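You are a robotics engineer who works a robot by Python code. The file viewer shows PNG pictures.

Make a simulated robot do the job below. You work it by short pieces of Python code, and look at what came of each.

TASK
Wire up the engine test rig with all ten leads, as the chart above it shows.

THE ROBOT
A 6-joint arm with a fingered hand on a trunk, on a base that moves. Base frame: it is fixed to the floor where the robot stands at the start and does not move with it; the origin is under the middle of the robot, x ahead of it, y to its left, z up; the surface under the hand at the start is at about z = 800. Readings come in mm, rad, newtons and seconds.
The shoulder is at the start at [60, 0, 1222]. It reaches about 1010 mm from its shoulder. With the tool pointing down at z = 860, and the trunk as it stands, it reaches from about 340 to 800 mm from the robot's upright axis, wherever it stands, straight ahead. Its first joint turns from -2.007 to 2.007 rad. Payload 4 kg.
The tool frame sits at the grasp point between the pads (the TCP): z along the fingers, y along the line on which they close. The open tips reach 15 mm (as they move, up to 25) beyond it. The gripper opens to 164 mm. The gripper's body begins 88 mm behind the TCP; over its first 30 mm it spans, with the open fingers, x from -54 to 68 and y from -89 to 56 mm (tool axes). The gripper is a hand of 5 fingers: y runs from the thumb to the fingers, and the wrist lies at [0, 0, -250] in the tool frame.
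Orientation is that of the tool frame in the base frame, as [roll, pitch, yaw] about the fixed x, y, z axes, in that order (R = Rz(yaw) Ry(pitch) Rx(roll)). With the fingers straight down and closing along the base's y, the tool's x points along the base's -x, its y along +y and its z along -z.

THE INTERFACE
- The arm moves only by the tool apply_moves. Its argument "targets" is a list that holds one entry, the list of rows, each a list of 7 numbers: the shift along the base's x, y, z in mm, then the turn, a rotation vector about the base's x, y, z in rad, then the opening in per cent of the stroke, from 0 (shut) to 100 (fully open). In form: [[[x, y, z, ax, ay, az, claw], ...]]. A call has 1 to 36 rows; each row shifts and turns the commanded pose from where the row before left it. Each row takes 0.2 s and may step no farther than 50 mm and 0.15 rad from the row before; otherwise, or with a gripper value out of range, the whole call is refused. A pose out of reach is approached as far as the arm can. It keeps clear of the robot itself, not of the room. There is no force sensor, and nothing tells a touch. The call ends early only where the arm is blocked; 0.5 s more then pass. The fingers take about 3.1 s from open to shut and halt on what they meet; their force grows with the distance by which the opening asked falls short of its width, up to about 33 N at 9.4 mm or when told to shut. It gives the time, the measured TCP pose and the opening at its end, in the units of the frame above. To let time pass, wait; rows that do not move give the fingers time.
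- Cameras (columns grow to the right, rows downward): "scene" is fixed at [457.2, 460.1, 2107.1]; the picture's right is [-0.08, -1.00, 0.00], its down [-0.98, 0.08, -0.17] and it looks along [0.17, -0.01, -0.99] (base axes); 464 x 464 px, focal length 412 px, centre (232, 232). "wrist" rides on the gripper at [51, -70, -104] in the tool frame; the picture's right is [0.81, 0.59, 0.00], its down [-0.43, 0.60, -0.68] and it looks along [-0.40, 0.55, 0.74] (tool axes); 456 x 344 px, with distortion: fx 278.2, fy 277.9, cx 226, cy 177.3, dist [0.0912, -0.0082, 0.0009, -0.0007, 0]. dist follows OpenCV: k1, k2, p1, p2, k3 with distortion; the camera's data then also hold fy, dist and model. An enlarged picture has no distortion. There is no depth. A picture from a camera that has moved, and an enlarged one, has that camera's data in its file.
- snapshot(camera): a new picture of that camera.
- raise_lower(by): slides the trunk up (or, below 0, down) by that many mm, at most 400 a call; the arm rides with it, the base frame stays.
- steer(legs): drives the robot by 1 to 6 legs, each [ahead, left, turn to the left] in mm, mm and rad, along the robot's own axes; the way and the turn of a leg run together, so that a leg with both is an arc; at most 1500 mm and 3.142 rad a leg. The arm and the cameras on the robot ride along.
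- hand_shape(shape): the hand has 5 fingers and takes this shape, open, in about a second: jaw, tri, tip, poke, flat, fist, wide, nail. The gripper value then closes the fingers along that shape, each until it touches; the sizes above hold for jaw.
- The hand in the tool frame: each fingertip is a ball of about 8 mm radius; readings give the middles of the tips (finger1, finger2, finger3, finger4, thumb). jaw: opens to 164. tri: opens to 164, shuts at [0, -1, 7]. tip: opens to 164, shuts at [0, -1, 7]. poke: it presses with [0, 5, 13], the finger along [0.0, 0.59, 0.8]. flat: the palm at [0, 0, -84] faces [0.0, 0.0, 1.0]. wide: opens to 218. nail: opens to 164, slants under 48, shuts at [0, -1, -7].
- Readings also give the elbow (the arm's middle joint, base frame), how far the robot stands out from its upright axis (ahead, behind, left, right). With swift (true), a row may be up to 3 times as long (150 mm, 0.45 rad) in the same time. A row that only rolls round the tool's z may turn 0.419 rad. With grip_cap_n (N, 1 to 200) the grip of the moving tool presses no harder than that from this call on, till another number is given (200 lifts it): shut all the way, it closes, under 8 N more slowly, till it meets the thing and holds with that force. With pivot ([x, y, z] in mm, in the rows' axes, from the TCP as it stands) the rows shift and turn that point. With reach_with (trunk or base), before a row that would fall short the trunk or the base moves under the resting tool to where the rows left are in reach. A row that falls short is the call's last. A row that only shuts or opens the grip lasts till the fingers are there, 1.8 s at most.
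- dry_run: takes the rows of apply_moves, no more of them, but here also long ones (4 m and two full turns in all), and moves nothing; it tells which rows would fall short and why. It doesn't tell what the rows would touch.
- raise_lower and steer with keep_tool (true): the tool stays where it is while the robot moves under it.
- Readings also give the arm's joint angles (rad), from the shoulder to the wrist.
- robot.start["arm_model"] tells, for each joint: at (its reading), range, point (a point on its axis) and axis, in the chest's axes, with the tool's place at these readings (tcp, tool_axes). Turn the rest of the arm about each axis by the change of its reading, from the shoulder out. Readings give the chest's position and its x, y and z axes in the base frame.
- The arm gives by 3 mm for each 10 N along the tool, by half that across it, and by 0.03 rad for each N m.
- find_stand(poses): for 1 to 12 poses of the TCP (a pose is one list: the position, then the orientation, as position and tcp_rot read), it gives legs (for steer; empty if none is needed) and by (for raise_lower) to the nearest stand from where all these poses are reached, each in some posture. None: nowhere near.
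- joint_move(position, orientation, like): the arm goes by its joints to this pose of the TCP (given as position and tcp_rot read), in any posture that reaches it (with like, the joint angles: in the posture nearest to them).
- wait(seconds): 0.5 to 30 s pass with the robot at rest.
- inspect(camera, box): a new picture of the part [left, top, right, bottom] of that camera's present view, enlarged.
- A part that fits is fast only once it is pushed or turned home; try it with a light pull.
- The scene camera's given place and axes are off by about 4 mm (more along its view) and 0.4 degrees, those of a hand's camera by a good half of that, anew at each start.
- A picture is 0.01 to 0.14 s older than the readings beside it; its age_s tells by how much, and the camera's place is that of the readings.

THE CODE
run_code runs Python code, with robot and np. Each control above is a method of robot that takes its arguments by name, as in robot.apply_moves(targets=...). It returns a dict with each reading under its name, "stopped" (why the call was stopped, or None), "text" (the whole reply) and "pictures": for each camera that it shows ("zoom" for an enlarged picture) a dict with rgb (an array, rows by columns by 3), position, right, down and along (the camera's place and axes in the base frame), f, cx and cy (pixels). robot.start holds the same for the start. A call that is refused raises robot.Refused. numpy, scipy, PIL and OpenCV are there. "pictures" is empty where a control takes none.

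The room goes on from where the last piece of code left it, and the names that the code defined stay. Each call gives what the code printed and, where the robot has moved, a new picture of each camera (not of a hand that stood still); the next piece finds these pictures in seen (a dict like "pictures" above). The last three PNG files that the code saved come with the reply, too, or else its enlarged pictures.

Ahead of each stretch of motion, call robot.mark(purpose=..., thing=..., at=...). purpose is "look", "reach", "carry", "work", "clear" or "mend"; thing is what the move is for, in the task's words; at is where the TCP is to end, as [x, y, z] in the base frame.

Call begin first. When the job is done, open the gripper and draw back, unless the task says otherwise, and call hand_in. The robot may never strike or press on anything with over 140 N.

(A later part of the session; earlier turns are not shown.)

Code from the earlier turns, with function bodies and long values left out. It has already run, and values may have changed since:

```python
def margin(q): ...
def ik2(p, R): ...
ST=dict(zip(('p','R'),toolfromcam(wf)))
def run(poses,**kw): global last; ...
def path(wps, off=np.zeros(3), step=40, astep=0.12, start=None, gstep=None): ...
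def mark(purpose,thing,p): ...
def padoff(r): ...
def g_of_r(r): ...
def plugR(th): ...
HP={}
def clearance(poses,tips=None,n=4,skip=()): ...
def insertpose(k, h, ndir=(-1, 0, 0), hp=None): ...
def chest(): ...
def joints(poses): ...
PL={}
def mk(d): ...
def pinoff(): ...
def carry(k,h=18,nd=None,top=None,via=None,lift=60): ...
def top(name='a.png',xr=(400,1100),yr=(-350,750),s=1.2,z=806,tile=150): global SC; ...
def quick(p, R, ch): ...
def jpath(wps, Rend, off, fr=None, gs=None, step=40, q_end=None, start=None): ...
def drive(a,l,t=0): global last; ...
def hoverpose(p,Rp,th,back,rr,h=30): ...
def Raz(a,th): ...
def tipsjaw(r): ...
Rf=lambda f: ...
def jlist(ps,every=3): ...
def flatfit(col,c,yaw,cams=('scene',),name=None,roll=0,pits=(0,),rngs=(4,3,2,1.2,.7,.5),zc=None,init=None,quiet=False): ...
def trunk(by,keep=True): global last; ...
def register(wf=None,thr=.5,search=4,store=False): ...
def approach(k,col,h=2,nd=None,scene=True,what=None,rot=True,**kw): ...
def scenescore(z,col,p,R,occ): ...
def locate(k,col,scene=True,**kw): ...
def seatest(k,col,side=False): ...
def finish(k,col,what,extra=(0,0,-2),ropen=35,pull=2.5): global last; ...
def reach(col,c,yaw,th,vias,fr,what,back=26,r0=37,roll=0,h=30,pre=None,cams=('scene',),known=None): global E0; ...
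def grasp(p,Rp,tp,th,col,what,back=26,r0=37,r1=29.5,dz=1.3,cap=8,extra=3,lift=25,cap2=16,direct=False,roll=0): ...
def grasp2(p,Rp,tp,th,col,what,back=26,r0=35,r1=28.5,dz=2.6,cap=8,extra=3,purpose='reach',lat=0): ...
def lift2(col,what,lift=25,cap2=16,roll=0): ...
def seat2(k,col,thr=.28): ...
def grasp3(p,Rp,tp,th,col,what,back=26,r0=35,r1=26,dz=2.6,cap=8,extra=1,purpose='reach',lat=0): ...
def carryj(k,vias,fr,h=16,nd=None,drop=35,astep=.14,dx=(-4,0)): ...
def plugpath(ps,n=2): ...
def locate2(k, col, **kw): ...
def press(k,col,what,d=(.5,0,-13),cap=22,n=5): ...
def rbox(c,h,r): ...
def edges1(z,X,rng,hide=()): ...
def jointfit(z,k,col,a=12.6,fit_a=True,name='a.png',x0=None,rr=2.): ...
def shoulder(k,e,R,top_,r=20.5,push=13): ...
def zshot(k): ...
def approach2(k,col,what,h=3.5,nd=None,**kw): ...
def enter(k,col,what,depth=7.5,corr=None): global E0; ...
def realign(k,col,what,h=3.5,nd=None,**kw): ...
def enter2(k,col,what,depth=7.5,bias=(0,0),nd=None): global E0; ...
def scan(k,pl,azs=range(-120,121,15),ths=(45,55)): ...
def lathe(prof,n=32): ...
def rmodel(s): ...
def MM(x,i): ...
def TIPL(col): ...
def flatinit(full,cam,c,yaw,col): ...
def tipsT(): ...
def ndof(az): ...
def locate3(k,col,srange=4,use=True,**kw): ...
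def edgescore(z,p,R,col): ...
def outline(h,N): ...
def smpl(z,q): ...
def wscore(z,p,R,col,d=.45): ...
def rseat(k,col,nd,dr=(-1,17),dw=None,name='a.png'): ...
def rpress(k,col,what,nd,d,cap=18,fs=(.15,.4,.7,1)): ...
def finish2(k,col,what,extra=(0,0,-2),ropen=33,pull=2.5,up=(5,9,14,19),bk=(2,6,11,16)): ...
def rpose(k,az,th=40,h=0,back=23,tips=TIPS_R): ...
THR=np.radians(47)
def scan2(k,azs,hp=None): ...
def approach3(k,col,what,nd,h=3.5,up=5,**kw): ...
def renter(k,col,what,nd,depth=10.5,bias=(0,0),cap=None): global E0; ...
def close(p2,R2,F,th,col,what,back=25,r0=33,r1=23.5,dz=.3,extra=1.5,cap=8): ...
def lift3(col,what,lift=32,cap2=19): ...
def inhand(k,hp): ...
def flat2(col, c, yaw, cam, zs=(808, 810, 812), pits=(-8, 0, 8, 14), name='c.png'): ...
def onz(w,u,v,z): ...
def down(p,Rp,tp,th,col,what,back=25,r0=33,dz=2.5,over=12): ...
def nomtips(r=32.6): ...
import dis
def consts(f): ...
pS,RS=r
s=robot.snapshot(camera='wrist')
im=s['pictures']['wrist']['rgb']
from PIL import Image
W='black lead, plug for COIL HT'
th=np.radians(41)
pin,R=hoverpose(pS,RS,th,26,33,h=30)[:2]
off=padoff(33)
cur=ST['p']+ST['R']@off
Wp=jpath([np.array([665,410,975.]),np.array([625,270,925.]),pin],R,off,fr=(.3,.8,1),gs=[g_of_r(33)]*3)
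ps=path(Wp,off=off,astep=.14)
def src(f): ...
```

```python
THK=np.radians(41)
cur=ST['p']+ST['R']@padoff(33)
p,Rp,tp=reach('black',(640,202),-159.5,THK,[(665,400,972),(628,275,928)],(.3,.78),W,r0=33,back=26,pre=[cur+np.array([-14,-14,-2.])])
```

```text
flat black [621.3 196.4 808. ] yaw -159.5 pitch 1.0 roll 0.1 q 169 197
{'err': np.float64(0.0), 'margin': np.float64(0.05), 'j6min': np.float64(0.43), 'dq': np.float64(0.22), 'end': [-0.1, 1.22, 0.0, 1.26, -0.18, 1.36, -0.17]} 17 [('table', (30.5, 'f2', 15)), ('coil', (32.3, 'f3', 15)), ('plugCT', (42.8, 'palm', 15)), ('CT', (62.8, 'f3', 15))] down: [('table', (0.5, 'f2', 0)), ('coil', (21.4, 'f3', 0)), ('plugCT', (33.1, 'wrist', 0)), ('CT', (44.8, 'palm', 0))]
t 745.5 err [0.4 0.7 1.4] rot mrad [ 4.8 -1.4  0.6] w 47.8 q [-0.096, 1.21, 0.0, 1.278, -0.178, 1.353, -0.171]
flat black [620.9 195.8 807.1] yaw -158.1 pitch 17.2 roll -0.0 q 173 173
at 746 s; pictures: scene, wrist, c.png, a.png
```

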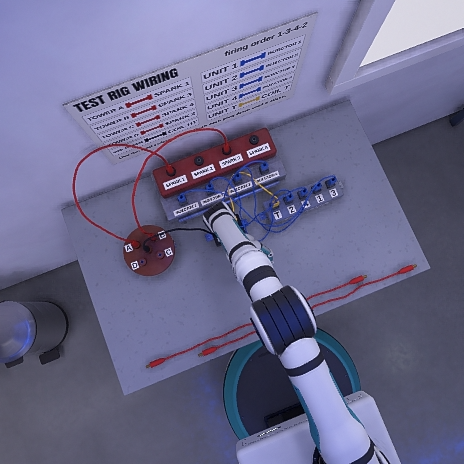

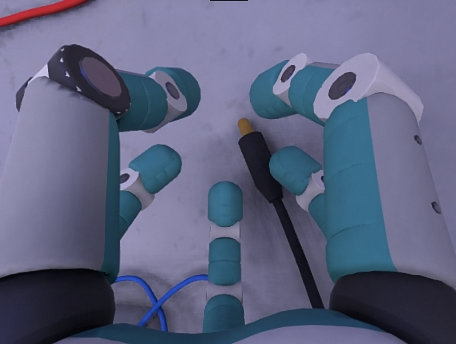

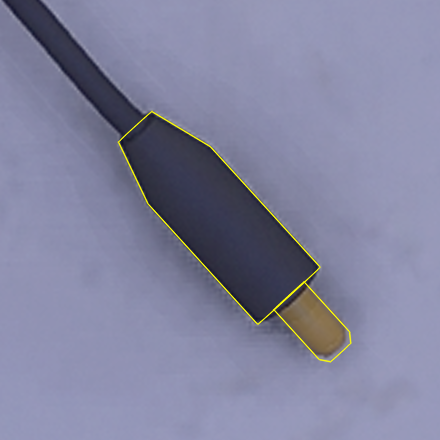

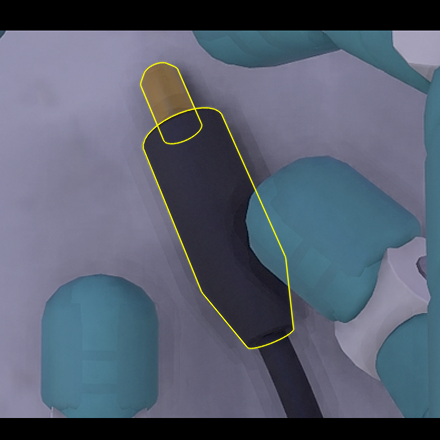

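```python
THK=np.radians(30)
p2,R2,F=down(p,Rp,tp,THK,'black',W,back=26,dz=0.8)
```

```text
{'err': np.float64(0.0), 'margin': np.float64(0.14), 'j6min': np.float64(1.05), 'dq': np.float64(0.16), 'end': [-0.08, 1.13, 0.0, 1.47, -0.18, 1.05, -0.18]} [('table', (7.2, 'f2', 4)), ('coil', (34.1, 'f3', 0))]
t 746.8 err [-0.3  1.7  1.5] rot mrad [ 4.6 -3.5 -5. ] w 47.8 q [-0.08, 1.114, 0.0, 1.487, -0.171, 1.042, -0.185]
flat black [621.2 197.5 806.6] yaw -157.8 pitch 17.8 roll 0.0 q 194 198
tips in plug frame [-26.5 -19.4   1.3] [-26.   18.2   2.3] tips z [815.9 816.7]
at 747 s; pictures: scene, wrist, b.png
```

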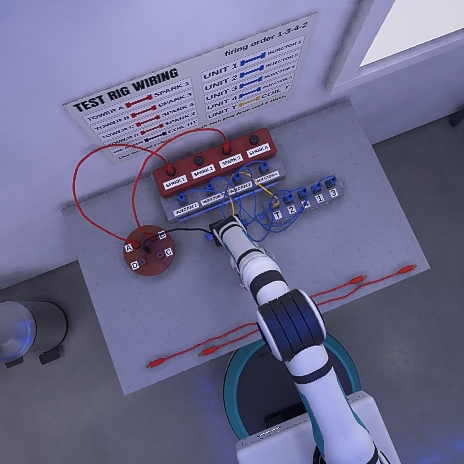

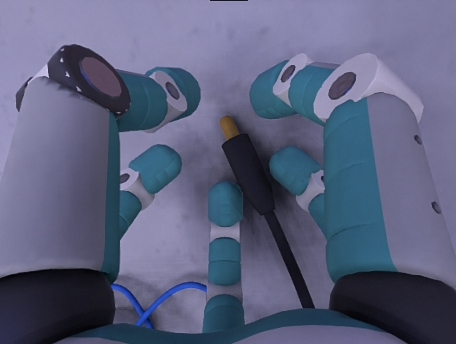

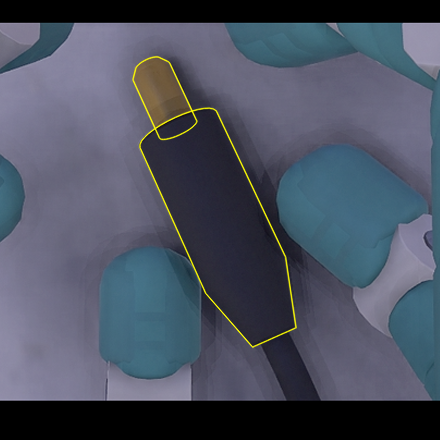

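```python
ok=close(p2,R2,(F+2*nomtips())/3,np.radians(47),'black',W,back=26,dz=0.0)
if ok:
    lift3('black',W,cap2=19)
    print(HP)
    scan2('HT',(-50,-35,-20,0))
```

```text
correction [ 0.5 -0.5 -2.2]
t 758.1 err [0.4 0.3 1.1] rot mrad [ 4.6 -3.5 -5. ] w 28.1 q [-0.082, 1.143, 0.0, 1.449, -0.169, 1.051, -0.185]
fingertips [[10.6, -3.9, 1.8], [12.9, 9.9, 4.4], [-15.3, 13.0, 4.0], [-10.7, -4.1, 1.4], [0.6, -14.6, 4.0]]
squeeze on: True
t 759.6 err [ 0.2 -0.7  2.3] rot mrad [ 4.6 -3.5 -5. ] w 27.3 q [-0.08, 1.066, 0.0, 1.496, -0.168, 1.082, -0.192]
fingertips [[8.7, -3.1, -0.2], [12.9, 8.9, 3.3], [-12.7, 9.6, 1.6], [-10.9, -3.3, 0.9], [-0.4, -10.3, 0.9]]
theta 56.7 yaw -2.8 roll -0.0 q 65/65 tips [-24.9 -12.9   1. ] [-25.5  12.7   1.3] [-15.7  -0.1  18.3] dw [ 0. -0. -0.] []
[619.2 193.3 842.1]
{'p': array([-1.2, -3.6, 24.1]), 'R': array([[-0. , -1. , -0. ],
       [-0.5,  0. , -0.8],
       [ 0.8, -0. , -0.5]]), 'col': 'black'}
HT -50 [-0.31, 0.97, 1.63, -1.16, 0.57, 2.2] 0.80 [('plugCT', (18.2, 'f3', 0)), ('coil', (26.5, 'f5', 0)), ('CT', (33.3, 'f3', 0))] open [('plugCT', (27.0, 'f3', 0))]
HT -35 [-0.27, 0.92, 1.74, -1.48, 0.41, 2.27] 0.74 [('plugCT', (14.6, 'f3', 0)), ('coil', (26.5, 'f5', 0)), ('CT', (31.5, 'f3', 0))] open [('plugCT', (23.6, 'f3', 0))]
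HT -20 [-0.21, 0.89, 1.83, -1.96, 0.28, 2.47] 0.53 [('plugCT', (12.6, 'f3', 0)), ('coil', (26.5, 'f5', 0)), ('CT', (29.4, 'f4', 0))] open [('plugCT', (20.4, 'f3', 0))]
HT 0 [-0.11, 0.87, 1.87, -3.07, 0.19, -3.1] -0.20 [('plugCT', (11.2, 'f4', 0)), ('CT', (23.6, 'f4', 0)), ('coil', (26.5, 'f5', 0))] open [('plugCT', (15.3, 'f4', 0))]
at 760 s; pictures: scene, wrist, a.png
```

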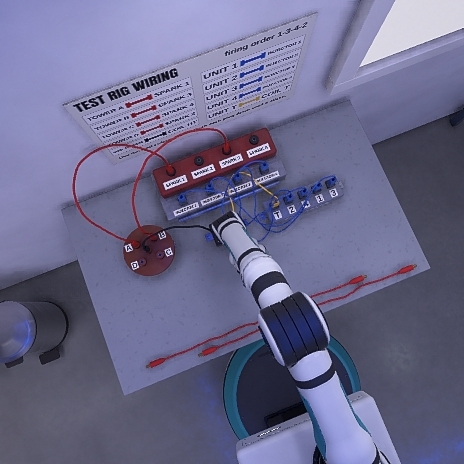

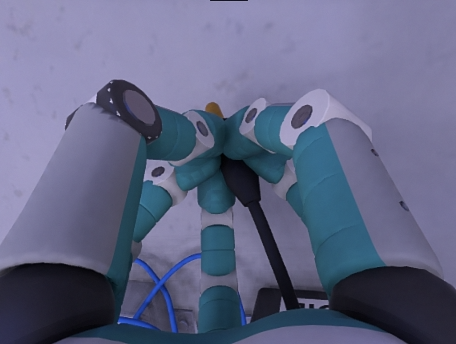

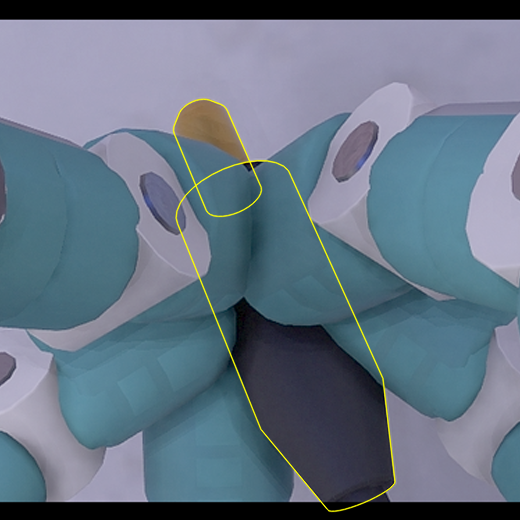

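```python
ND=ndof(-32)
ps,J=carryj('HT',[(662,212,900),(735,240,942)],(.28,.75),h=18,nd=ND,dx=(-6,0),drop=22)
jlist(ps,2); plugpath(ps,2)
```

```text
{'err': np.float64(0.0), 'margin': np.float64(0.36), 'j6min': np.float64(0.38), 'dq': np.float64(0.26), 'end': [-0.26, 0.84, 0.0, 1.8, -1.45, 0.38, 2.17]} 15 [('plugCT', (31.4, 'f3', 13)), ('HT', (41.2, 'f5', 13)), ('coil', (57.1, 'f3', 0)), ('CT', (57.5, 'f4', 13))] seated: [('HT', (11.0, 'f5', 0)), ('plugCT', (15.0, 'f3', 0)), ('coil', (28.5, 'f5', 0)), ('CT', (32.8, 'f3', 0))]
0 [-0.1, 1.04, 1.52, -0.2, 1.05, -0.12] 0.0
2 [-0.18, 0.94, 1.64, -0.38, 0.93, 0.21] 0.0
4 [-0.24, 0.87, 1.73, -0.55, 0.84, 0.55] 0.0
6 [-0.25, 0.8, 1.81, -0.69, 0.69, 0.87] 0.0
8 [-0.28, 0.76, 1.86, -0.94, 0.58, 1.3] 0.0
10 [-0.28, 0.76, 1.87, -1.17, 0.5, 1.7] 0.0
12 [-0.26, 0.78, 1.84, -1.39, 0.39, 2.1] 0.0
14 [-0.26, 0.84, 1.8, -1.45, 0.38, 2.17] 0.0
[610. 188. 840.] [-0.8 -0.4 -0.5]
[625. 191. 861.] [-0.7 -0.4 -0.6]
[646. 197. 878.] [-0.6 -0.4 -0.7]
[677. 210. 887.] [-0.5 -0.4 -0.8]
[709. 222. 898.] [-0.3 -0.3 -0.9]
[746. 238. 905.] [-0.2 -0.2 -1. ]
[787. 259. 906.] [-0. -0. -1.]
[798. 261. 887.] [ 0.  0. -1.]
[798. 261. 887.] [ 0.  0. -1.]
at 760 s; pictures: none, as the robot has not moved
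```

```python
assert J['margin']>.1
mark('carry',W,ps[-1][0]); run(ps,grip_cap_n=20)
PL['dw']=np.zeros(3); locate3('HT','black',ths=(-6,0,6))
```

```text
t 763.3 err [-1.2  1.3  2.7] rot mrad [ 2.9 -8.  -0.9] w 27.0 q [-0.26, 0.829, 0.0, 1.812, -1.478, 0.38, 2.208]
reg ['HT', 'S2'] [-0.4  0.5  0.3] own rim [-0.   0.1 -0.1] 0.49
scene s 2.0 [1.9, 2.0, 2.0, 1.8, 2.1, 2.4, 2.9, 3.5, 4.0, 4.9, 6.0, 7.3, 7.4, 7.3, 6.0, 4.5, 3.7] sd [0.47, -0.62, -0.63]
theta 60.7 yaw -2.5 roll -0.0 q 58/58 tips [-25.8 -13.7   1.8] [-24.7  13.8   0.3] [-17.1  -0.1  18.2] dw [ 0.6 -0.7 -0.9] []
  tip-sock [ 1.9 -0.5 18.8] lean [ 3.8 -1.7] twist -32.4 pin-sock [-1.6  1.2 58.9]
at 766 s; pictures: scene, wrist, a.png, b.png
```

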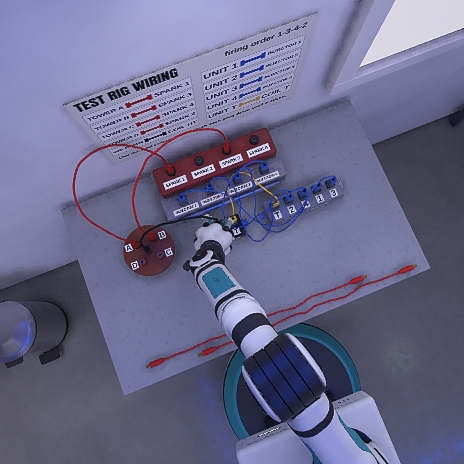

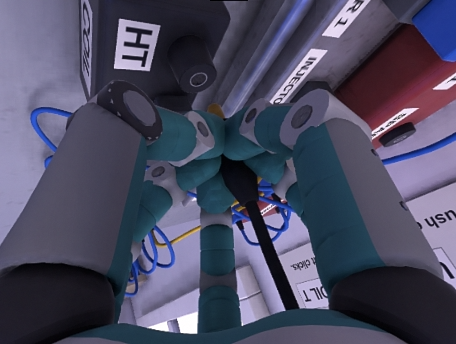

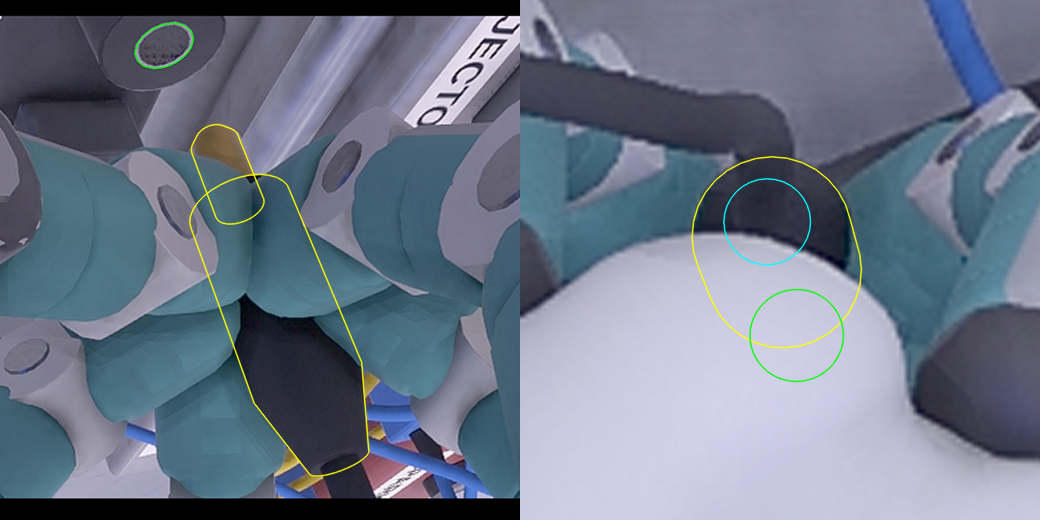

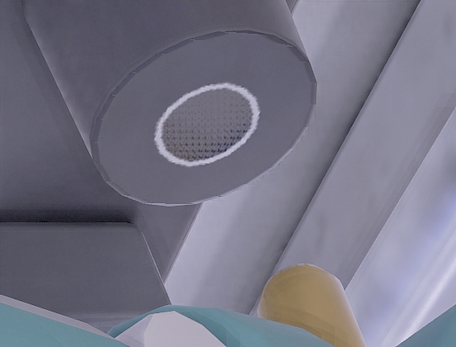

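```python
approach3('HT','black',W,ND,ths=(0,4))
```

```text
{'err': np.float64(0.0), 'margin': np.float64(0.78), 'j6min': np.float64(0.35), 'dq': np.float64(0.17), 'end': [-0.24, 0.87, 0.0, 1.75, -1.22, 0.35, 1.93]} [('plugCT', (20.8, 'f3', 3)), ('HT', (27.4, 'f5', 3)), ('CT', (44.3, 'f3', 3)), ('coil', (45.6, 'f5', 3))]
t 766.8 err [-0.7  0.2  1.6] rot mrad [ 2.4 -8.5  0.3] w 27.0 q [-0.236, 0.86, 0.0, 1.763, -1.264, 0.339, 1.972]
fingertips [[8.7, -3.1, -0.2], [13.5, 8.0, 1.8], [-14.0, 9.3, 2.5], [-10.9, -3.3, 0.9], [-0.4, -10.3, 0.9]]
reg ['S2'] [-0.1 -0.1  0. ] own rim [-0.1 -0.1  0. ] 0.34
scene s 2.0 [-0.1, -0.1, -0.1, -0.1, -0.1, -0.1, -0.1, -0.1, -0.1, 0.1, 0.4, 0.4, 0.4, 0.4, 0.3, 0.3, 0.2] sd [0.47, -0.63, -0.62]
theta 60.3 yaw -1.9 roll 0.0 q 62/63 tips [-25.8 -13.8   2.2] [-24.9  13.7   0.7] [-17.1  -0.1  18.5] dw [-0.1 -0.1  0. ] []
  tip-sock [ 0.9 -0.5  3.5] lean [0.2 0.7] twist -31.9 pin-sock [-0.4 -0.2 43.9]
at 769 s; pictures: scene, wrist, a.png, b.png
```

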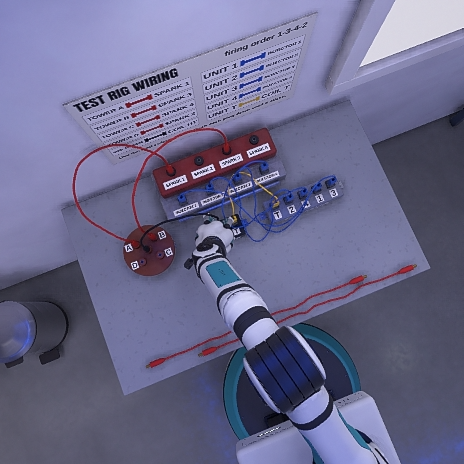

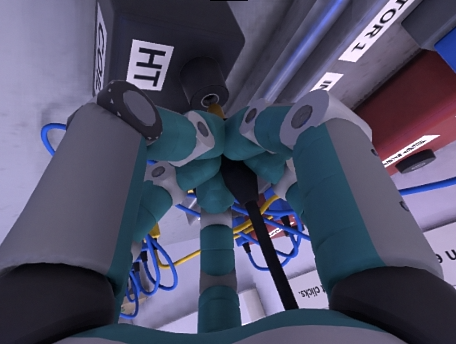

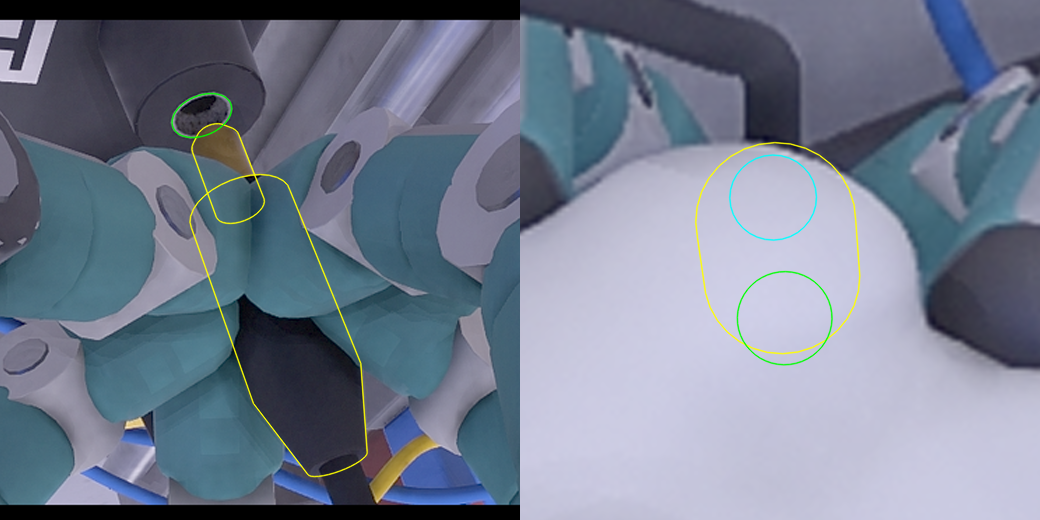

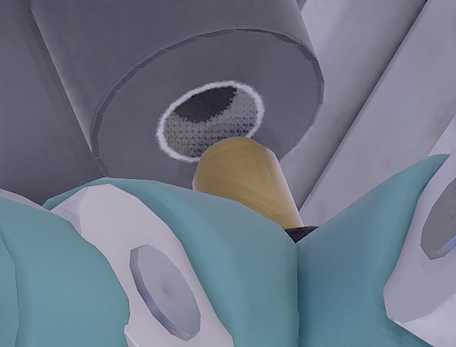

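```python
HPk=dict(HP); renter('HT','black',W,ND); inhand('HT',HPk)
```

```text
t 770.8 err [-1.3  1.1  2.6] rot mrad [ 5.4 -8.3  2.6] w 27.0 q [-0.243, 0.894, 0.0, 1.747, -1.299, 0.347, 2.011]
fingertips [[8.7, -3.1, -0.2], [13.5, 8.0, 1.8], [-14.0, 9.3, 2.5], [-10.9, -3.3, 0.9], [-0.4, -10.3, 0.9]]
gives [-0.6  0.9  1. ]
depth 7.7 of 15; top leans X -3.5 Y 4.4; mouth off [-0.3 -0.2] score w 15.9 s 0.0 tips [-25.4 -12.9   0.5] [-23.4  14.5  -0.8] [-17.8   0.4  17.6]
by grip: tip-sock [-1.4  1.  -8.8] top leans [ 0.1 -0.2]
at 774 s; pictures: scene, wrist, a.png, b.png
```

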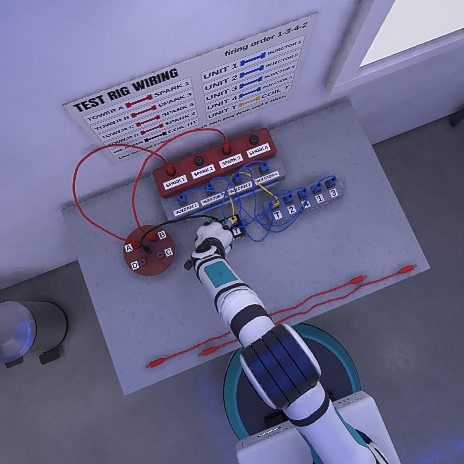

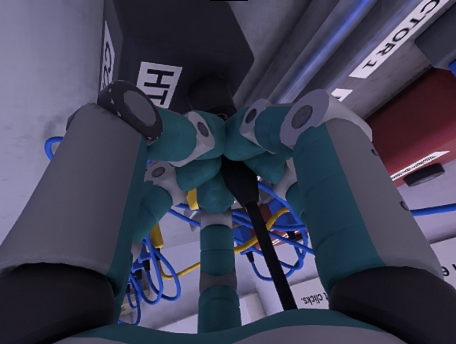

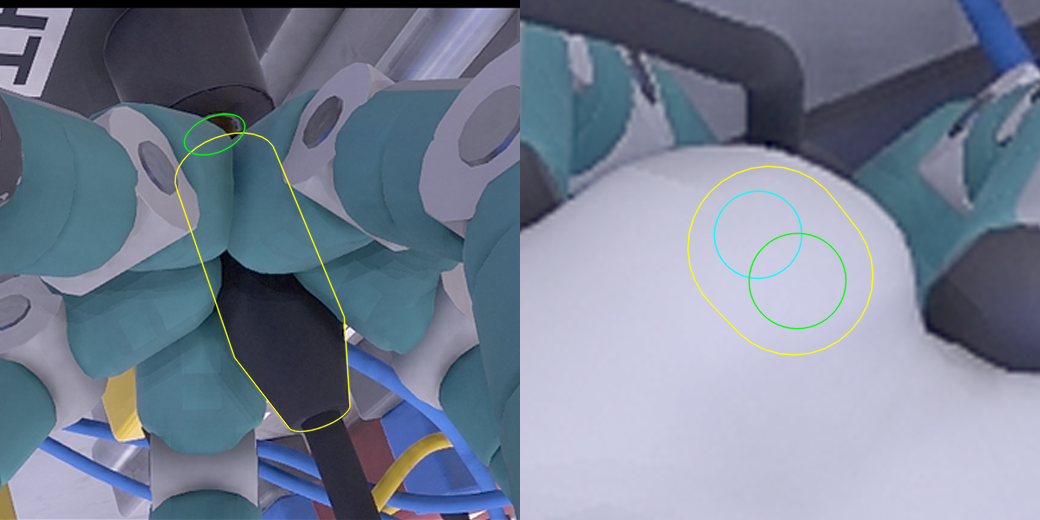

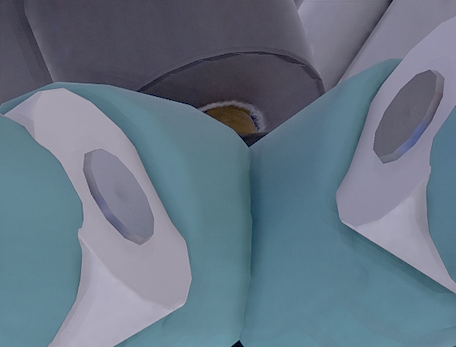

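```python
rpress('HT','black',W,ND,(0.6,-0.5,-15),cap=22,fs=(.12,.35,.6,.82,1)); inhand('HT',HPk)
```

```text
t 775.0 err [-0.6  1.5 12. ] rot mrad [  2.6 -18.3   1.3] w 27.7 q [-0.244, 0.918, 0.0, 1.733, -1.342, 0.349, 2.059]
fingertips [[8.7, -3.1, -0.2], [13.4, 7.1, 2.2], [-13.7, 10.0, 2.0], [-10.1, -1.7, -0.1], [0.3, -9.6, 0.0]]
gives [ 0.1  1.3 10.4]
depth 16.4 of 15; top leans X -0.7 Y 0.2; mouth off [ 0.2 -0. ] score w 16.4 s 1.3 tips [-24.4 -13.8   4.2] [-25.   13.3   1.8] [-17.7  -0.9  19.9]
by grip: tip-sock [ -1.1   1.  -17.2] top leans [-0.3 -0.1]
at 777 s; pictures: scene, wrist, a.png
```

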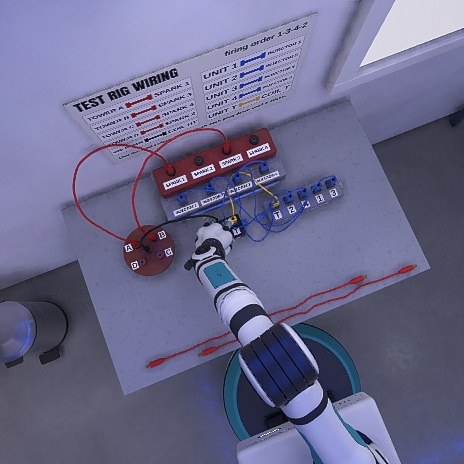

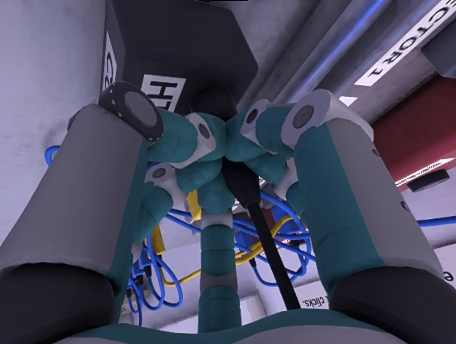

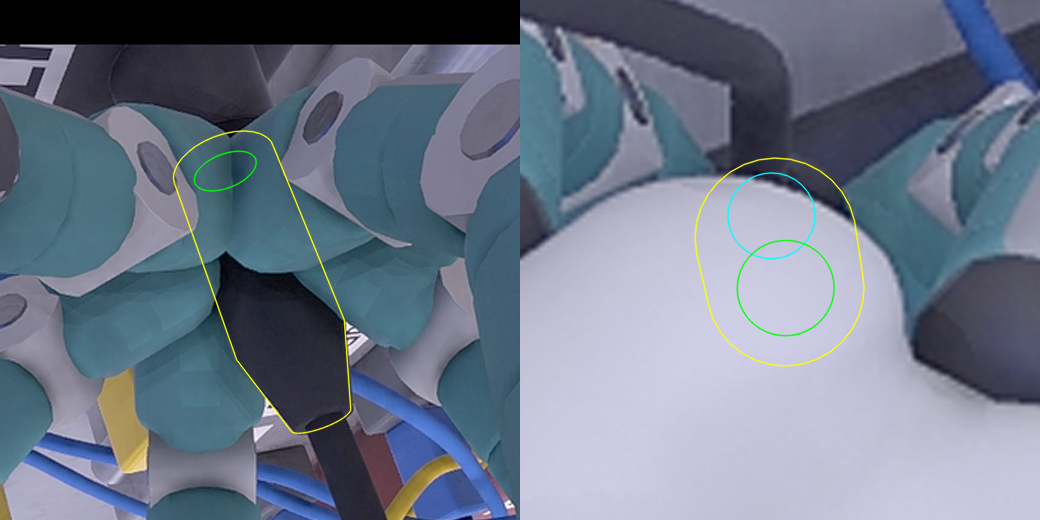

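```python
finish2('HT','black',W,extra=None,ropen=32,up=(7,12,18,23))
rseat('HT','black',ND,dr=(10,18))
top('c.png',(400,1060),(-330,720),1.1,808)
```

```text
t 778.8 err [-1.   0.3 -1. ] rot mrad [ 2.5 -5.3  2.7] w 25.3 q [-0.244, 0.901, 0.0, 1.742, -1.302, 0.349, 2.016]
pull gives [-0.3  0.1 -2.6]
t 780.3 err [0.7 0.5 3.1] rot mrad [ 1.8 -8.4  2.6] w 46.7 q [-0.264, 0.834, 0.0, 1.803, -1.278, 0.36, 2.007]
depth 15.8 of 15; top leans X 2.0 Y -1.4; mouth off [-0.  -0.2] score w 32.5 s 4.1 tips [-55.5 -18.4   2.3] [-53.9  18.9   2. ] [-24.4  -0.5  51.5]
at 780 s; pictures: scene, wrist, b.png, a.png, c.png
```

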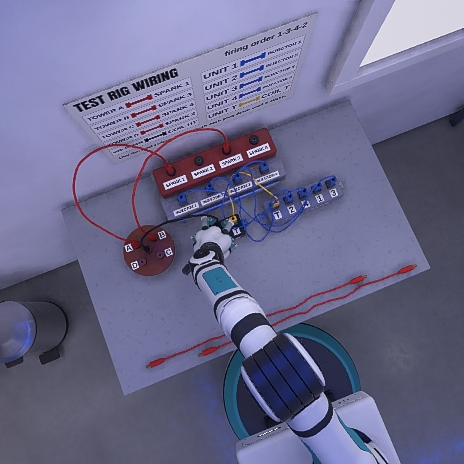

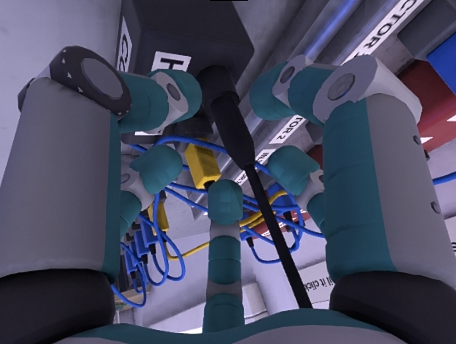

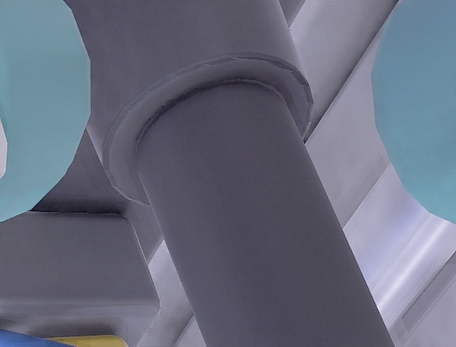

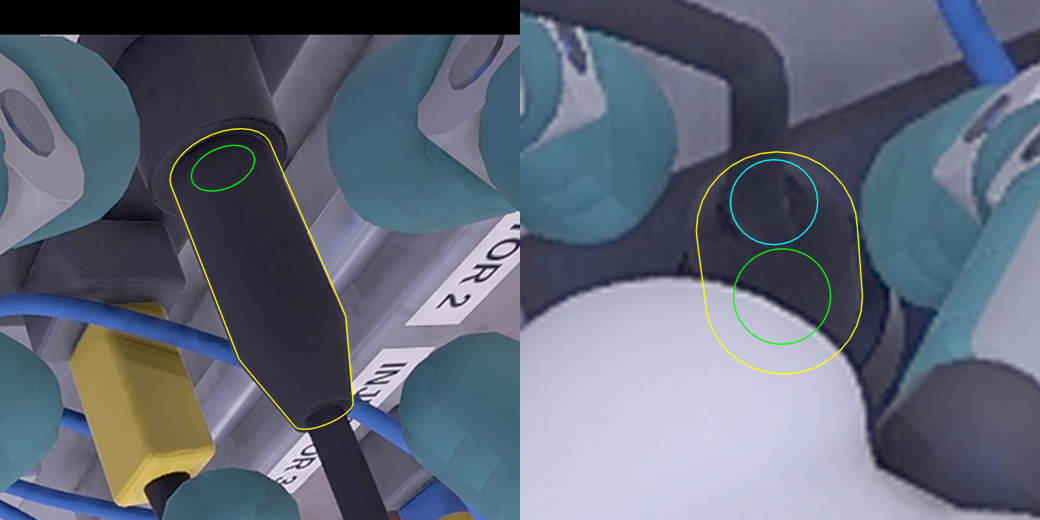

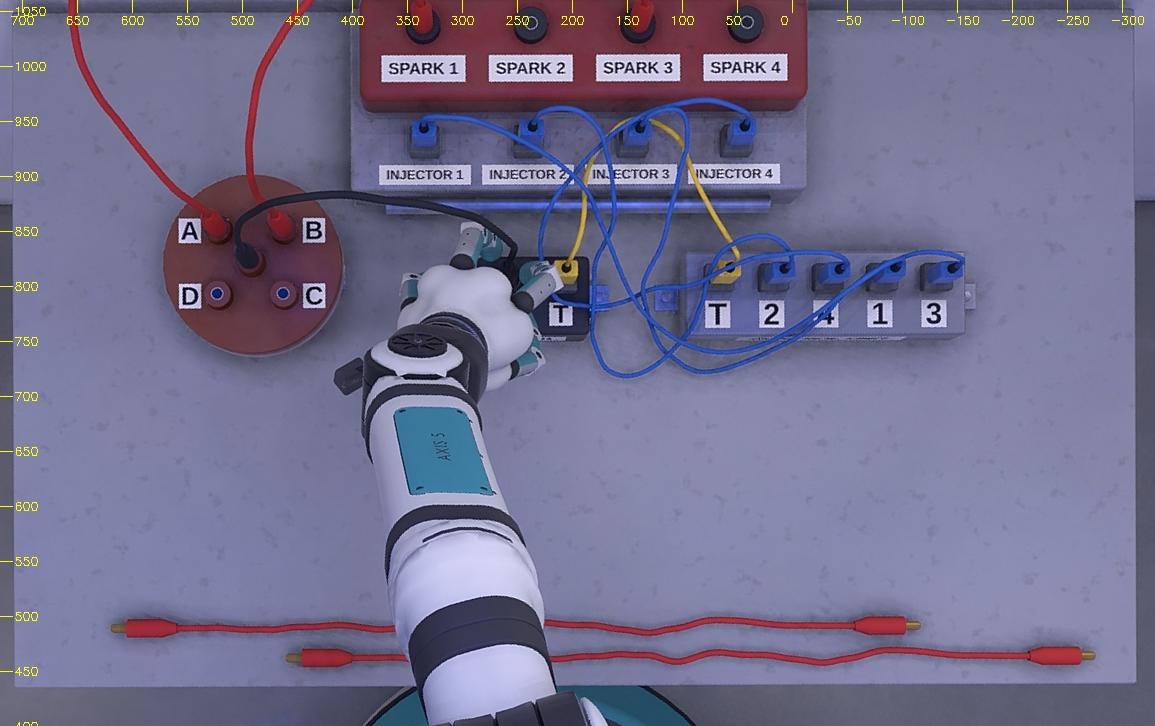

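```python
def nomHP(thd):
    R0=plugR(np.radians(thd)); return dict(p=np.array([0,10.5,3.5])+R0[:,0]*26,R=R0,col='red')
print(nomHP(56),HPk)
c0,Rc0=chest(); print(c0)
for dzc in (0,-60,-120):
  cc=c0+np.array([0,0,dzc]); print('== trunk',dzc)
  for nm,(x,y,yaw) in dict(R2L=(489,600,90),R1L=(461,440,90),R2R=(520,50,-110),R1R=(461,-260,-90)).items():
      a=np.radians(yaw); Rp_=np.array([[np.cos(a),-np.sin(a),0],[np.sin(a),np.cos(a),0],[0,0,1]])
      pin,R=hoverpose(np.array([x,y,808.]),Rp_,THR,26,33,h=0)[:2]
      pt=pin-R@padoff(33); q,e=ik2(Rc0.T@(pt-cc),Rc0.T@R)
      print('  ',nm,np.round(q,2).tolist(),'e %.1f m %.2f'%(e,margin(q)))
  for k,azs in dict(TD=(-45,-30,-15,0),TC=(-20,0,20,40,55),S2=(-35,-20,0,20),S4=(-35,-20,0,20)).items():
    for az in azs:
      s=''
      for thd in (50,58):
        pp,R=insertpose(k,0,ndof(az),nomHP(thd))[:2]
        q,e=ik2(Rc0.T@(pp-cc),Rc0.T@R)
        s+='  | %s e %.1f m %.2f'%(np.round(q[[0,1,3,4,5,6]],2).tolist(),e,margin(q))
      print('  ',k,az,s, clearance([(pp,R,0)],n=2,skip=(k,),tips=np.array([[8.7,-3.1,-0.2],[13.5,8,1.8],[-14,9.3,2.5],[-10.9,-3.3,.9],[-.4,-10.3,.9]])) if dzc==0 else '')
```

```text
p': array([-1.1, -2.7, 24.9]), 'R': array([[-0. , -1. ,  0. ],
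       [-0.5,  0. , -0.9],
       [ 0.9, -0. , -0.5]]), 'col': 'black'}
[ 105.9  204.8 1262.4]
== trunk 0
   R2L [-0.56, 1.05, 0.0, 2.05, 2.09, 0.8, 0.05] e 0.0 m 0.51
   R1L [-0.15, 1.04, 0.0, 2.26, 1.85, 0.85, -0.21] e 0.0 m 0.31
   R2R [-0.08, 1.07, 0.0, 1.93, -1.04, 0.88, -0.17] e 0.0 m 0.53
   R1R [0.72, 1.05, 0.0, 2.0, -2.24, 0.76, -0.09] e 0.0 m 0.56
   TD -45   | [-0.72, 1.2, 1.16, -0.9, 0.95, 2.11] e 0.0 m 0.46  | [-0.68, 1.16, 1.18, -0.75, 0.89, 1.96] e 0.0 m 0.53 [('cap', (22.3, 'f5', 0)), ('plugTA', (25.2, 'f2', 0))]
   TD -30   | [-0.71, 1.09, 1.38, -1.11, 0.74, 2.11] e 0.0 m 0.68  | [-0.67, 1.07, 1.36, -0.89, 0.68, 1.88] e 0.0 m 0.73 [('plugTM', (20.6, 'f3', 0)), ('cap', (22.3, 'f5', 0))]
   TD -15   | [-0.67, 1.02, 1.55, -1.4, 0.55, 2.17] e 0.0 m 0.83  | [-0.63, 1.0, 1.51, -1.06, 0.49, 1.81] e 0.0 m 0.92 [('plugTM', (14.4, 'f3', 0)), ('cap', (22.3, 'f5', 0))]
   TD 0   | [-0.61, 0.97, 1.67, -1.83, 0.39, 2.34] e 0.0 m 0.67  | [-0.59, 0.96, 1.61, -1.27, 0.31, 1.76] e 0.0 m 0.96 [('plugTM', (8.4, 'f3', 0)), ('TM', (21.6, 'f3', 0))]
   TC -20   | [-0.61, 0.98, 1.64, -1.47, 0.55, 2.26] e 0.0 m 0.74  | [-0.57, 0.96, 1.6, -1.13, 0.48, 1.91] e 0.0 m 0.94 [('plugTM', (2.5, 'f2', 0)), ('TM', (19.5, 'f2', 0))]
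   TC 0   | [-0.52, 0.92, 1.78, -2.1, 0.37, 2.54] e 0.0 m 0.46  | [-0.5, 0.91, 1.72, -1.53, 0.25, 1.95] e 0.0 m 0.85 [('plugTM', (9.3, 'f2', 0)), ('cap', (22.3, 'f5', 0))]
   TC 20   | [-0.41, 0.9, 1.84, -3.03, 0.3, 3.08] e 0.0 m -0.17  | [-0.41, 0.89, 1.77, -2.8, 0.07, 2.84] e 0.0 m 0.06 [('plugTM', (17.3, 'f2', 0)), ('cap', (22.3, 'f5', 0))]
   TC 40   | [-0.29, 0.91, 1.8, 2.27, 0.35, -2.63] e 0.0 m 0.37  | [-0.31, 0.9, 1.74, 1.65, 0.21, -2.0] e 0.0 m 0.83 [('cap', (22.3, 'f5', 0)), ('plugTM', (25.1, 'f2', 0))]
   TC 55   | [-0.22, 0.95, 1.71, 1.72, 0.46, -2.36] e 0.0 m 0.64  | [-0.25, 0.93, 1.66, 1.29, 0.37, -1.91] e 0.0 m 0.90 [('plugTB', (21.2, 'f3', 0)), ('cap', (22.3, 'f5', 0))]
   S2 -35   | [-0.21, 1.29, 0.86, -0.87, 0.65, 1.43] e 0.0 m 0.76  | [-0.18, 1.34, 0.72, -0.57, 0.75, 1.14] e 0.0 m 0.66 [('plugS1', (10.3, 'f1', 0)), ('cover', (18.2, 'f5', 0))]
   S2 -20   | [-0.15, 1.2, 1.05, -0.9, 0.4, 1.26] e 0.0 m 1.02  | [-0.14, 1.24, 0.91, -0.49, 0.54, 0.84] e 0.0 m 0.87 [('cover', (18.2, 'f5', 0)), ('plugS1', (21.1, 'f1', 0))]
   S2 0   | [-0.07, 1.15, 1.15, -0.26, 0.15, 0.3] e 0.0 m 1.11  | [-0.07, 1.19, 1.0, -0.08, 0.39, 0.12] e 0.0 m 0.97 [('plugI2', (11.0, 'f5', 0)), ('cover', (18.2, 'f5', 0))]
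   S2 20   | [0.02, 1.18, 1.09, 0.87, 0.32, -1.14] e 0.0 m 1.06  | [0.0, 1.22, 0.95, 0.42, 0.48, -0.69] e 0.0 m 0.91 [('cover', (18.2, 'f5', 0)), ('plugS3', (20.5, 'f4', 0))]
   S4 -35   | [0.05, 1.25, 0.95, -0.85, 0.47, 1.23] e 0.0 m 0.91  | [0.07, 1.3, 0.79, -0.48, 0.61, 0.87] e 0.0 m 0.75 [('plugS3', (10.3, 'f1', 0)), ('cover', (18.2, 'f5', 0))]
   S4 -20   | [0.11, 1.19, 1.06, -0.63, 0.25, 0.8] e 0.0 m 1.03  | [0.12, 1.24, 0.9, -0.26, 0.46, 0.42] e 0.0 m 0.87 [('cover', (18.2, 'f5', 0)), ('plugS3', (21.1, 'f1', 0))]
   S4 0   | [0.2, 1.19, 1.07, 0.6, 0.24, -0.75] e 0.0 m 1.03  | [0.19, 1.24, 0.91, 0.24, 0.46, -0.39] e 0.0 m 0.87 [('plugI4', (11.0, 'f5', 0)), ('cover', (18.2, 'f5', 0))]
   S4 20   | [0.28, 1.28, 0.9, 0.85, 0.53, -1.29] e 0.0 m 0.86  | [0.25, 1.33, 0.74, 0.51, 0.67, -0.95] e 0.0 m 0.70 [('cover', (18.2, 'f5', 0)), ('plugI4', (22.7, 'f5', 0))]
== trunk -60
   R2L [-0.56, 0.87, 0.0, 2.15, 2.02, 0.76, 0.15] e 0.0 m 0.41
   R1L [-0.15, 0.84, 0.0, 2.37, 1.77, 0.83, -0.09] e 0.0 m 0.19
   R2R [-0.08, 0.9, 0.0, 2.03, -0.99, 0.92, -0.24] e 0.0 m 0.49
   R1R [0.72, 0.88, 0.0, 2.1, -2.18, 0.72, -0.18] e 0.0 m 0.46
   TD -45   | [-0.72, 1.07, 1.23, -0.87, 0.99, 2.06] e 0.0 m 0.42  | [-0.68, 1.04, 1.24, -0.71, 0.93, 1.91] e 0.0 m 0.48 
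   TD -30   | [-0.71, 0.97, 1.45, -1.05, 0.77, 2.03] e 0.0 m 0.64  | [-0.67, 0.95, 1.42, -0.83, 0.73, 1.8] e 0.0 m 0.68 
   TD -15   | [-0.67, 0.89, 1.61, -1.29, 0.56, 2.03] e 0.0 m 0.85  | [-0.63, 0.88, 1.56, -0.94, 0.53, 1.68] e 0.0 m 0.88 
   TD 0   | [-0.61, 0.83, 1.73, -1.64, 0.37, 2.13] e 0.0 m 0.83  | [-0.59, 0.83, 1.66, -1.05, 0.34, 1.53] e 0.0 m 0.91 
   TC -20   | [-0.61, 0.85, 1.69, -1.34, 0.56, 2.12] e 0.0 m 0.85  | [-0.57, 0.83, 1.64, -1.01, 0.52, 1.76] e 0.0 m 0.90 
   TC 0   | [-0.52, 0.78, 1.84, -1.89, 0.34, 2.32] e 0.0 m 0.68  | [-0.5, 0.77, 1.77, -1.21, 0.27, 1.62] e 0.0 m 0.80 
   TC 20   | [-0.41, 0.75, 1.9, -2.99, 0.21, 3.03] e 0.0 m -0.13  | [-0.41, 0.75, 1.81, -0.93, 0.03, 0.97] e 0.0 m 0.75 
   TC 40   | [-0.29, 0.77, 1.86, 2.06, 0.3, -2.41] e 0.0 m 0.59  | [-0.31, 0.76, 1.78, 1.25, 0.22, -1.58] e 0.0 m 0.78 
   TC 55   | [-0.22, 0.81, 1.77, 1.56, 0.45, -2.18] e 0.0 m 0.79  | [-0.25, 0.8, 1.71, 1.1, 0.4, -1.7] e 0.0 m 0.86 
   S2 -35   | [-0.21, 1.18, 0.93, -0.82, 0.69, 1.36] e 0.0 m 0.73  | [-0.18, 1.22, 0.78, -0.55, 0.8, 1.1] e 0.0 m 0.62 
   S2 -20   | [-0.15, 1.08, 1.11, -0.8, 0.44, 1.14] e 0.0 m 0.98  | [-0.14, 1.13, 0.96, -0.45, 0.59, 0.79] e 0.0 m 0.82 
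   S2 0   | [-0.07, 1.03, 1.2, -0.18, 0.21, 0.22] e 0.0 m 1.17  | [-0.07, 1.08, 1.05, -0.07, 0.45, 0.11] e 0.0 m 0.96 
   S2 20   | [0.02, 1.06, 1.15, 0.74, 0.36, -1.0] e 0.0 m 1.06  | [0.0, 1.11, 1.0, 0.38, 0.54, -0.64] e 0.0 m 0.88 
   S4 -35   | [0.05, 1.13, 1.01, -0.77, 0.5, 1.14] e 0.0 m 0.91  | [0.07, 1.19, 0.85, -0.45, 0.66, 0.82] e 0.0 m 0.75 
   S4 -20   | [0.11, 1.08, 1.12, -0.52, 0.3, 0.67] e 0.0 m 1.08  | [0.12, 1.13, 0.95, -0.23, 0.52, 0.39] e 0.0 m 0.89 
   S4 0   | [0.2, 1.08, 1.12, 0.49, 0.29, -0.63] e 0.0 m 1.09  | [0.19, 1.13, 0.96, 0.22, 0.52, -0.36] e 0.0 m 0.90 
   S4 20   | [0.28, 1.16, 0.96, 0.78, 0.57, -1.21] e 0.0 m 0.84  | [0.25, 1.21, 0.8, 0.48, 0.72, -0.91] e 0.0 m 0.70 
== trunk -120
   R2L [-0.56, 0.69, 0.0, 2.23, 1.92, 0.72, 0.28] e 0.0 m 0.34
   R1L [-0.15, 0.63, 0.0, 2.46, 1.66, 0.81, 0.07] e 0.0 m 0.11
   R2R [-0.08, 0.74, 0.0, 2.1, -0.94, 0.97, -0.33] e 0.0 m 0.44
   R1R [0.72, 0.71, 0.0, 2.18, -2.08, 0.67, -0.31] e 0.0 m 0.39
   TD -45   | [-0.72, 0.96, 1.27, -0.84, 1.04, 1.99] e 0.0 m 0.38  | [-0.68, 0.93, 1.26, -0.68, 0.99, 1.85] e 0.0 m 0.42 
   TD -30   | [-0.71, 0.85, 1.48, -0.98, 0.81, 1.93] e 0.0 m 0.60  | [-0.67, 0.84, 1.44, -0.76, 0.79, 1.71] e 0.0 m 0.63 
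   TD -15   | [-0.67, 0.77, 1.64, -1.16, 0.59, 1.88] e 0.0 m 0.82  | [-0.63, 0.76, 1.58, -0.83, 0.59, 1.54] e 0.0 m 0.83 
   TD 0   | [-0.61, 0.7, 1.76, -1.4, 0.38, 1.87] e 0.0 m 0.80  | [-0.59, 0.71, 1.68, -0.85, 0.39, 1.31] e 0.0 m 0.88 
   TC -20   | [-0.61, 0.72, 1.73, -1.21, 0.59, 1.96] e 0.0 m 0.82  | [-0.57, 0.71, 1.67, -0.88, 0.57, 1.62] e 0.0 m 0.84 
   TC 0   | [-0.52, 0.65, 1.87, -1.6, 0.32, 2.01] e 0.0 m 0.69  | [-0.5, 0.65, 1.79, -0.92, 0.32, 1.31] e 0.0 m 0.78 
   TC 20   | [-0.41, 0.62, 1.93, -2.84, 0.11, 2.88] e 0.0 m 0.02  | [-0.41, 0.62, 1.84, -0.2, 0.12, 0.24] e 0.0 m 0.73 
   TC 40   | [-0.29, 0.64, 1.89, 1.73, 0.27, -2.06] e 0.0 m 0.67  | [-0.31, 0.64, 1.81, 0.89, 0.27, -1.21] e 0.0 m 0.76 
   TC 55   | [-0.22, 0.68, 1.8, 1.36, 0.46, -1.96] e 0.0 m 0.76  | [-0.25, 0.68, 1.73, 0.92, 0.45, -1.5] e 0.0 m 0.83 
   S2 -35   | [-0.21, 1.08, 0.95, -0.76, 0.74, 1.29] e 0.0 m 0.67  | [-0.18, 1.13, 0.8, -0.51, 0.86, 1.05] e 0.0 m 0.55 
   S2 -20   | [-0.15, 0.98, 1.13, -0.7, 0.49, 1.03] e 0.0 m 0.92  | [-0.14, 1.04, 0.97, -0.4, 0.67, 0.73] e 0.0 m 0.75 
   S2 0   | [-0.07, 0.93, 1.22, -0.13, 0.29, 0.17] e 0.0 m 1.12  | [-0.07, 0.99, 1.06, -0.06, 0.54, 0.1] e 0.0 m 0.88 
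   S2 20   | [0.02, 0.96, 1.17, 0.62, 0.42, -0.87] e 0.0 m 0.99  | [0.0, 1.02, 1.01, 0.33, 0.61, -0.59] e 0.0 m 0.80 
   S4 -35   | [0.05, 1.03, 1.03, -0.68, 0.56, 1.04] e 0.0 m 0.85  | [0.07, 1.1, 0.86, -0.41, 0.73, 0.77] e 0.0 m 0.68 
   S4 -20   | [0.11, 0.98, 1.14, -0.41, 0.37, 0.57] e 0.0 m 1.05  | [0.12, 1.04, 0.96, -0.21, 0.6, 0.36] e 0.0 m 0.82 
   S4 0   | [0.2, 0.98, 1.14, 0.39, 0.36, -0.53] e 0.0 m 1.05  | [0.19, 1.04, 0.97, 0.19, 0.59, -0.33] e 0.0 m 0.82 
   S4 20   | [0.28, 1.06, 0.99, 0.71, 0.63, -1.12] e 0.0 m 0.79  | [0.25, 1.12, 0.81, 0.45, 0.78, -0.86] e 0.0 m 0.63
at 780 s; pictures: none, as the robot has not moved
```

```python
W='red lead, plug for TOWER D'
cur=ST['p']+ST['R']@padoff(32); b=-ST['R'][:,2]
print(cur,b)
p,Rp,tp=reach('red',(489,584),90,THR,[(670,380,975),(535,535,905)],(.2,.8),W,r0=33,back=26,pre=[cur+b*45+np.array([-14,0,0])])
```

```text
[797.7 261.3 920.4] [-0.4  0.2  0.9]
flat red [488.8 603.7 808. ] yaw 90.2 pitch -0.4 roll 0.1 q 224 224
{'err': np.float64(0.0), 'margin': np.float64(0.41), 'j6min': np.float64(0.37), 'dq': np.float64(0.31), 'end': [-0.57, 0.96, 0.0, 2.1, 2.06, 0.78, 0.1]} 20 [('plugHT', (27.1, 'f2', 0)), ('table', (30.5, 'f2', 18)), ('plugCT', (48.7, 'f3', 0)), ('coil', (59.0, 'f5', 0))] down: [('table', (0.5, 'f2', 0)), ('cap', (188.0, 'f1', 0)), ('TD', (218.7, 'f1', 0)), ('TC', (235.0, 'palm', 0))]
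t 784.7 err [ 1.1 -0.7  0.5] rot mrad [-5.7 -4.  -2.7] w 49.1 q [-0.572, 0.948, 0.0, 2.11, 2.066, 0.775, 0.094]
flat red [487.8 603.2 807.7] yaw 90.2 pitch 0.4 roll -0.0 q 179 179
at 785 s; pictures: scene, wrist, c.png, a.png
```

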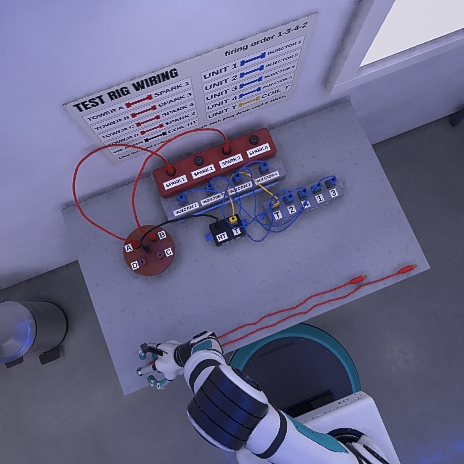

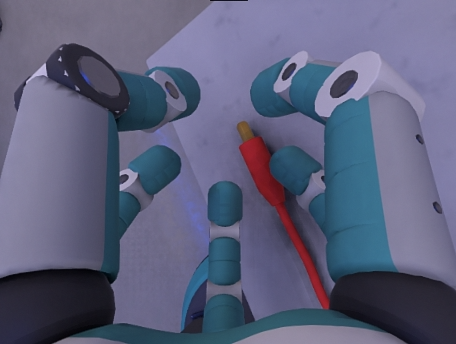

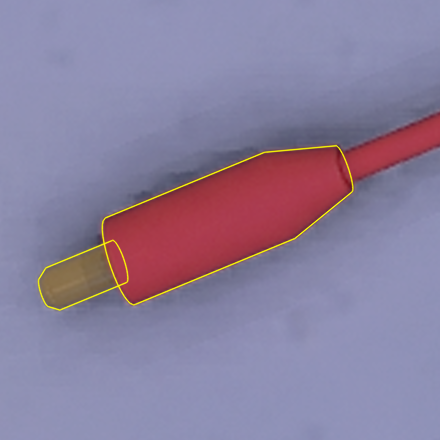

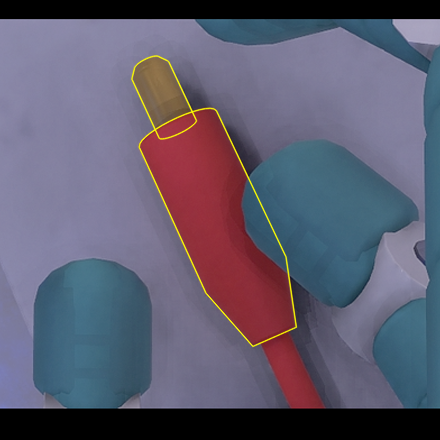

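```python
p2,R2,F=down(p,Rp,tp,THR,'red',W,back=26,dz=2.2)
```

```text
{'err': np.float64(0.0), 'margin': np.float64(0.47), 'j6min': np.float64(0.78), 'dq': np.float64(0.03), 'end': [-0.58, 1.04, 0.0, 2.05, 2.09, 0.79, 0.06]} [('table', (2.5, 'f2', 4)), ('cap', (190.1, 'f1', 4))]
t 785.9 err [-1.2 -0.7 -0.8] rot mrad [-5.7 -4.  -5.3] w 49.1 q [-0.579, 1.028, 0.0, 2.065, 2.105, 0.791, 0.051]
flat red [487.9 605.5 807.9] yaw 90.3 pitch 0.8 roll 0.0 q 206 207
tips in plug frame [-26.5 -17.9   2.5] [-26.5  20.5   2.3] tips z [810.8 810.6]
at 786 s; pictures: scene, wrist, b.png
```

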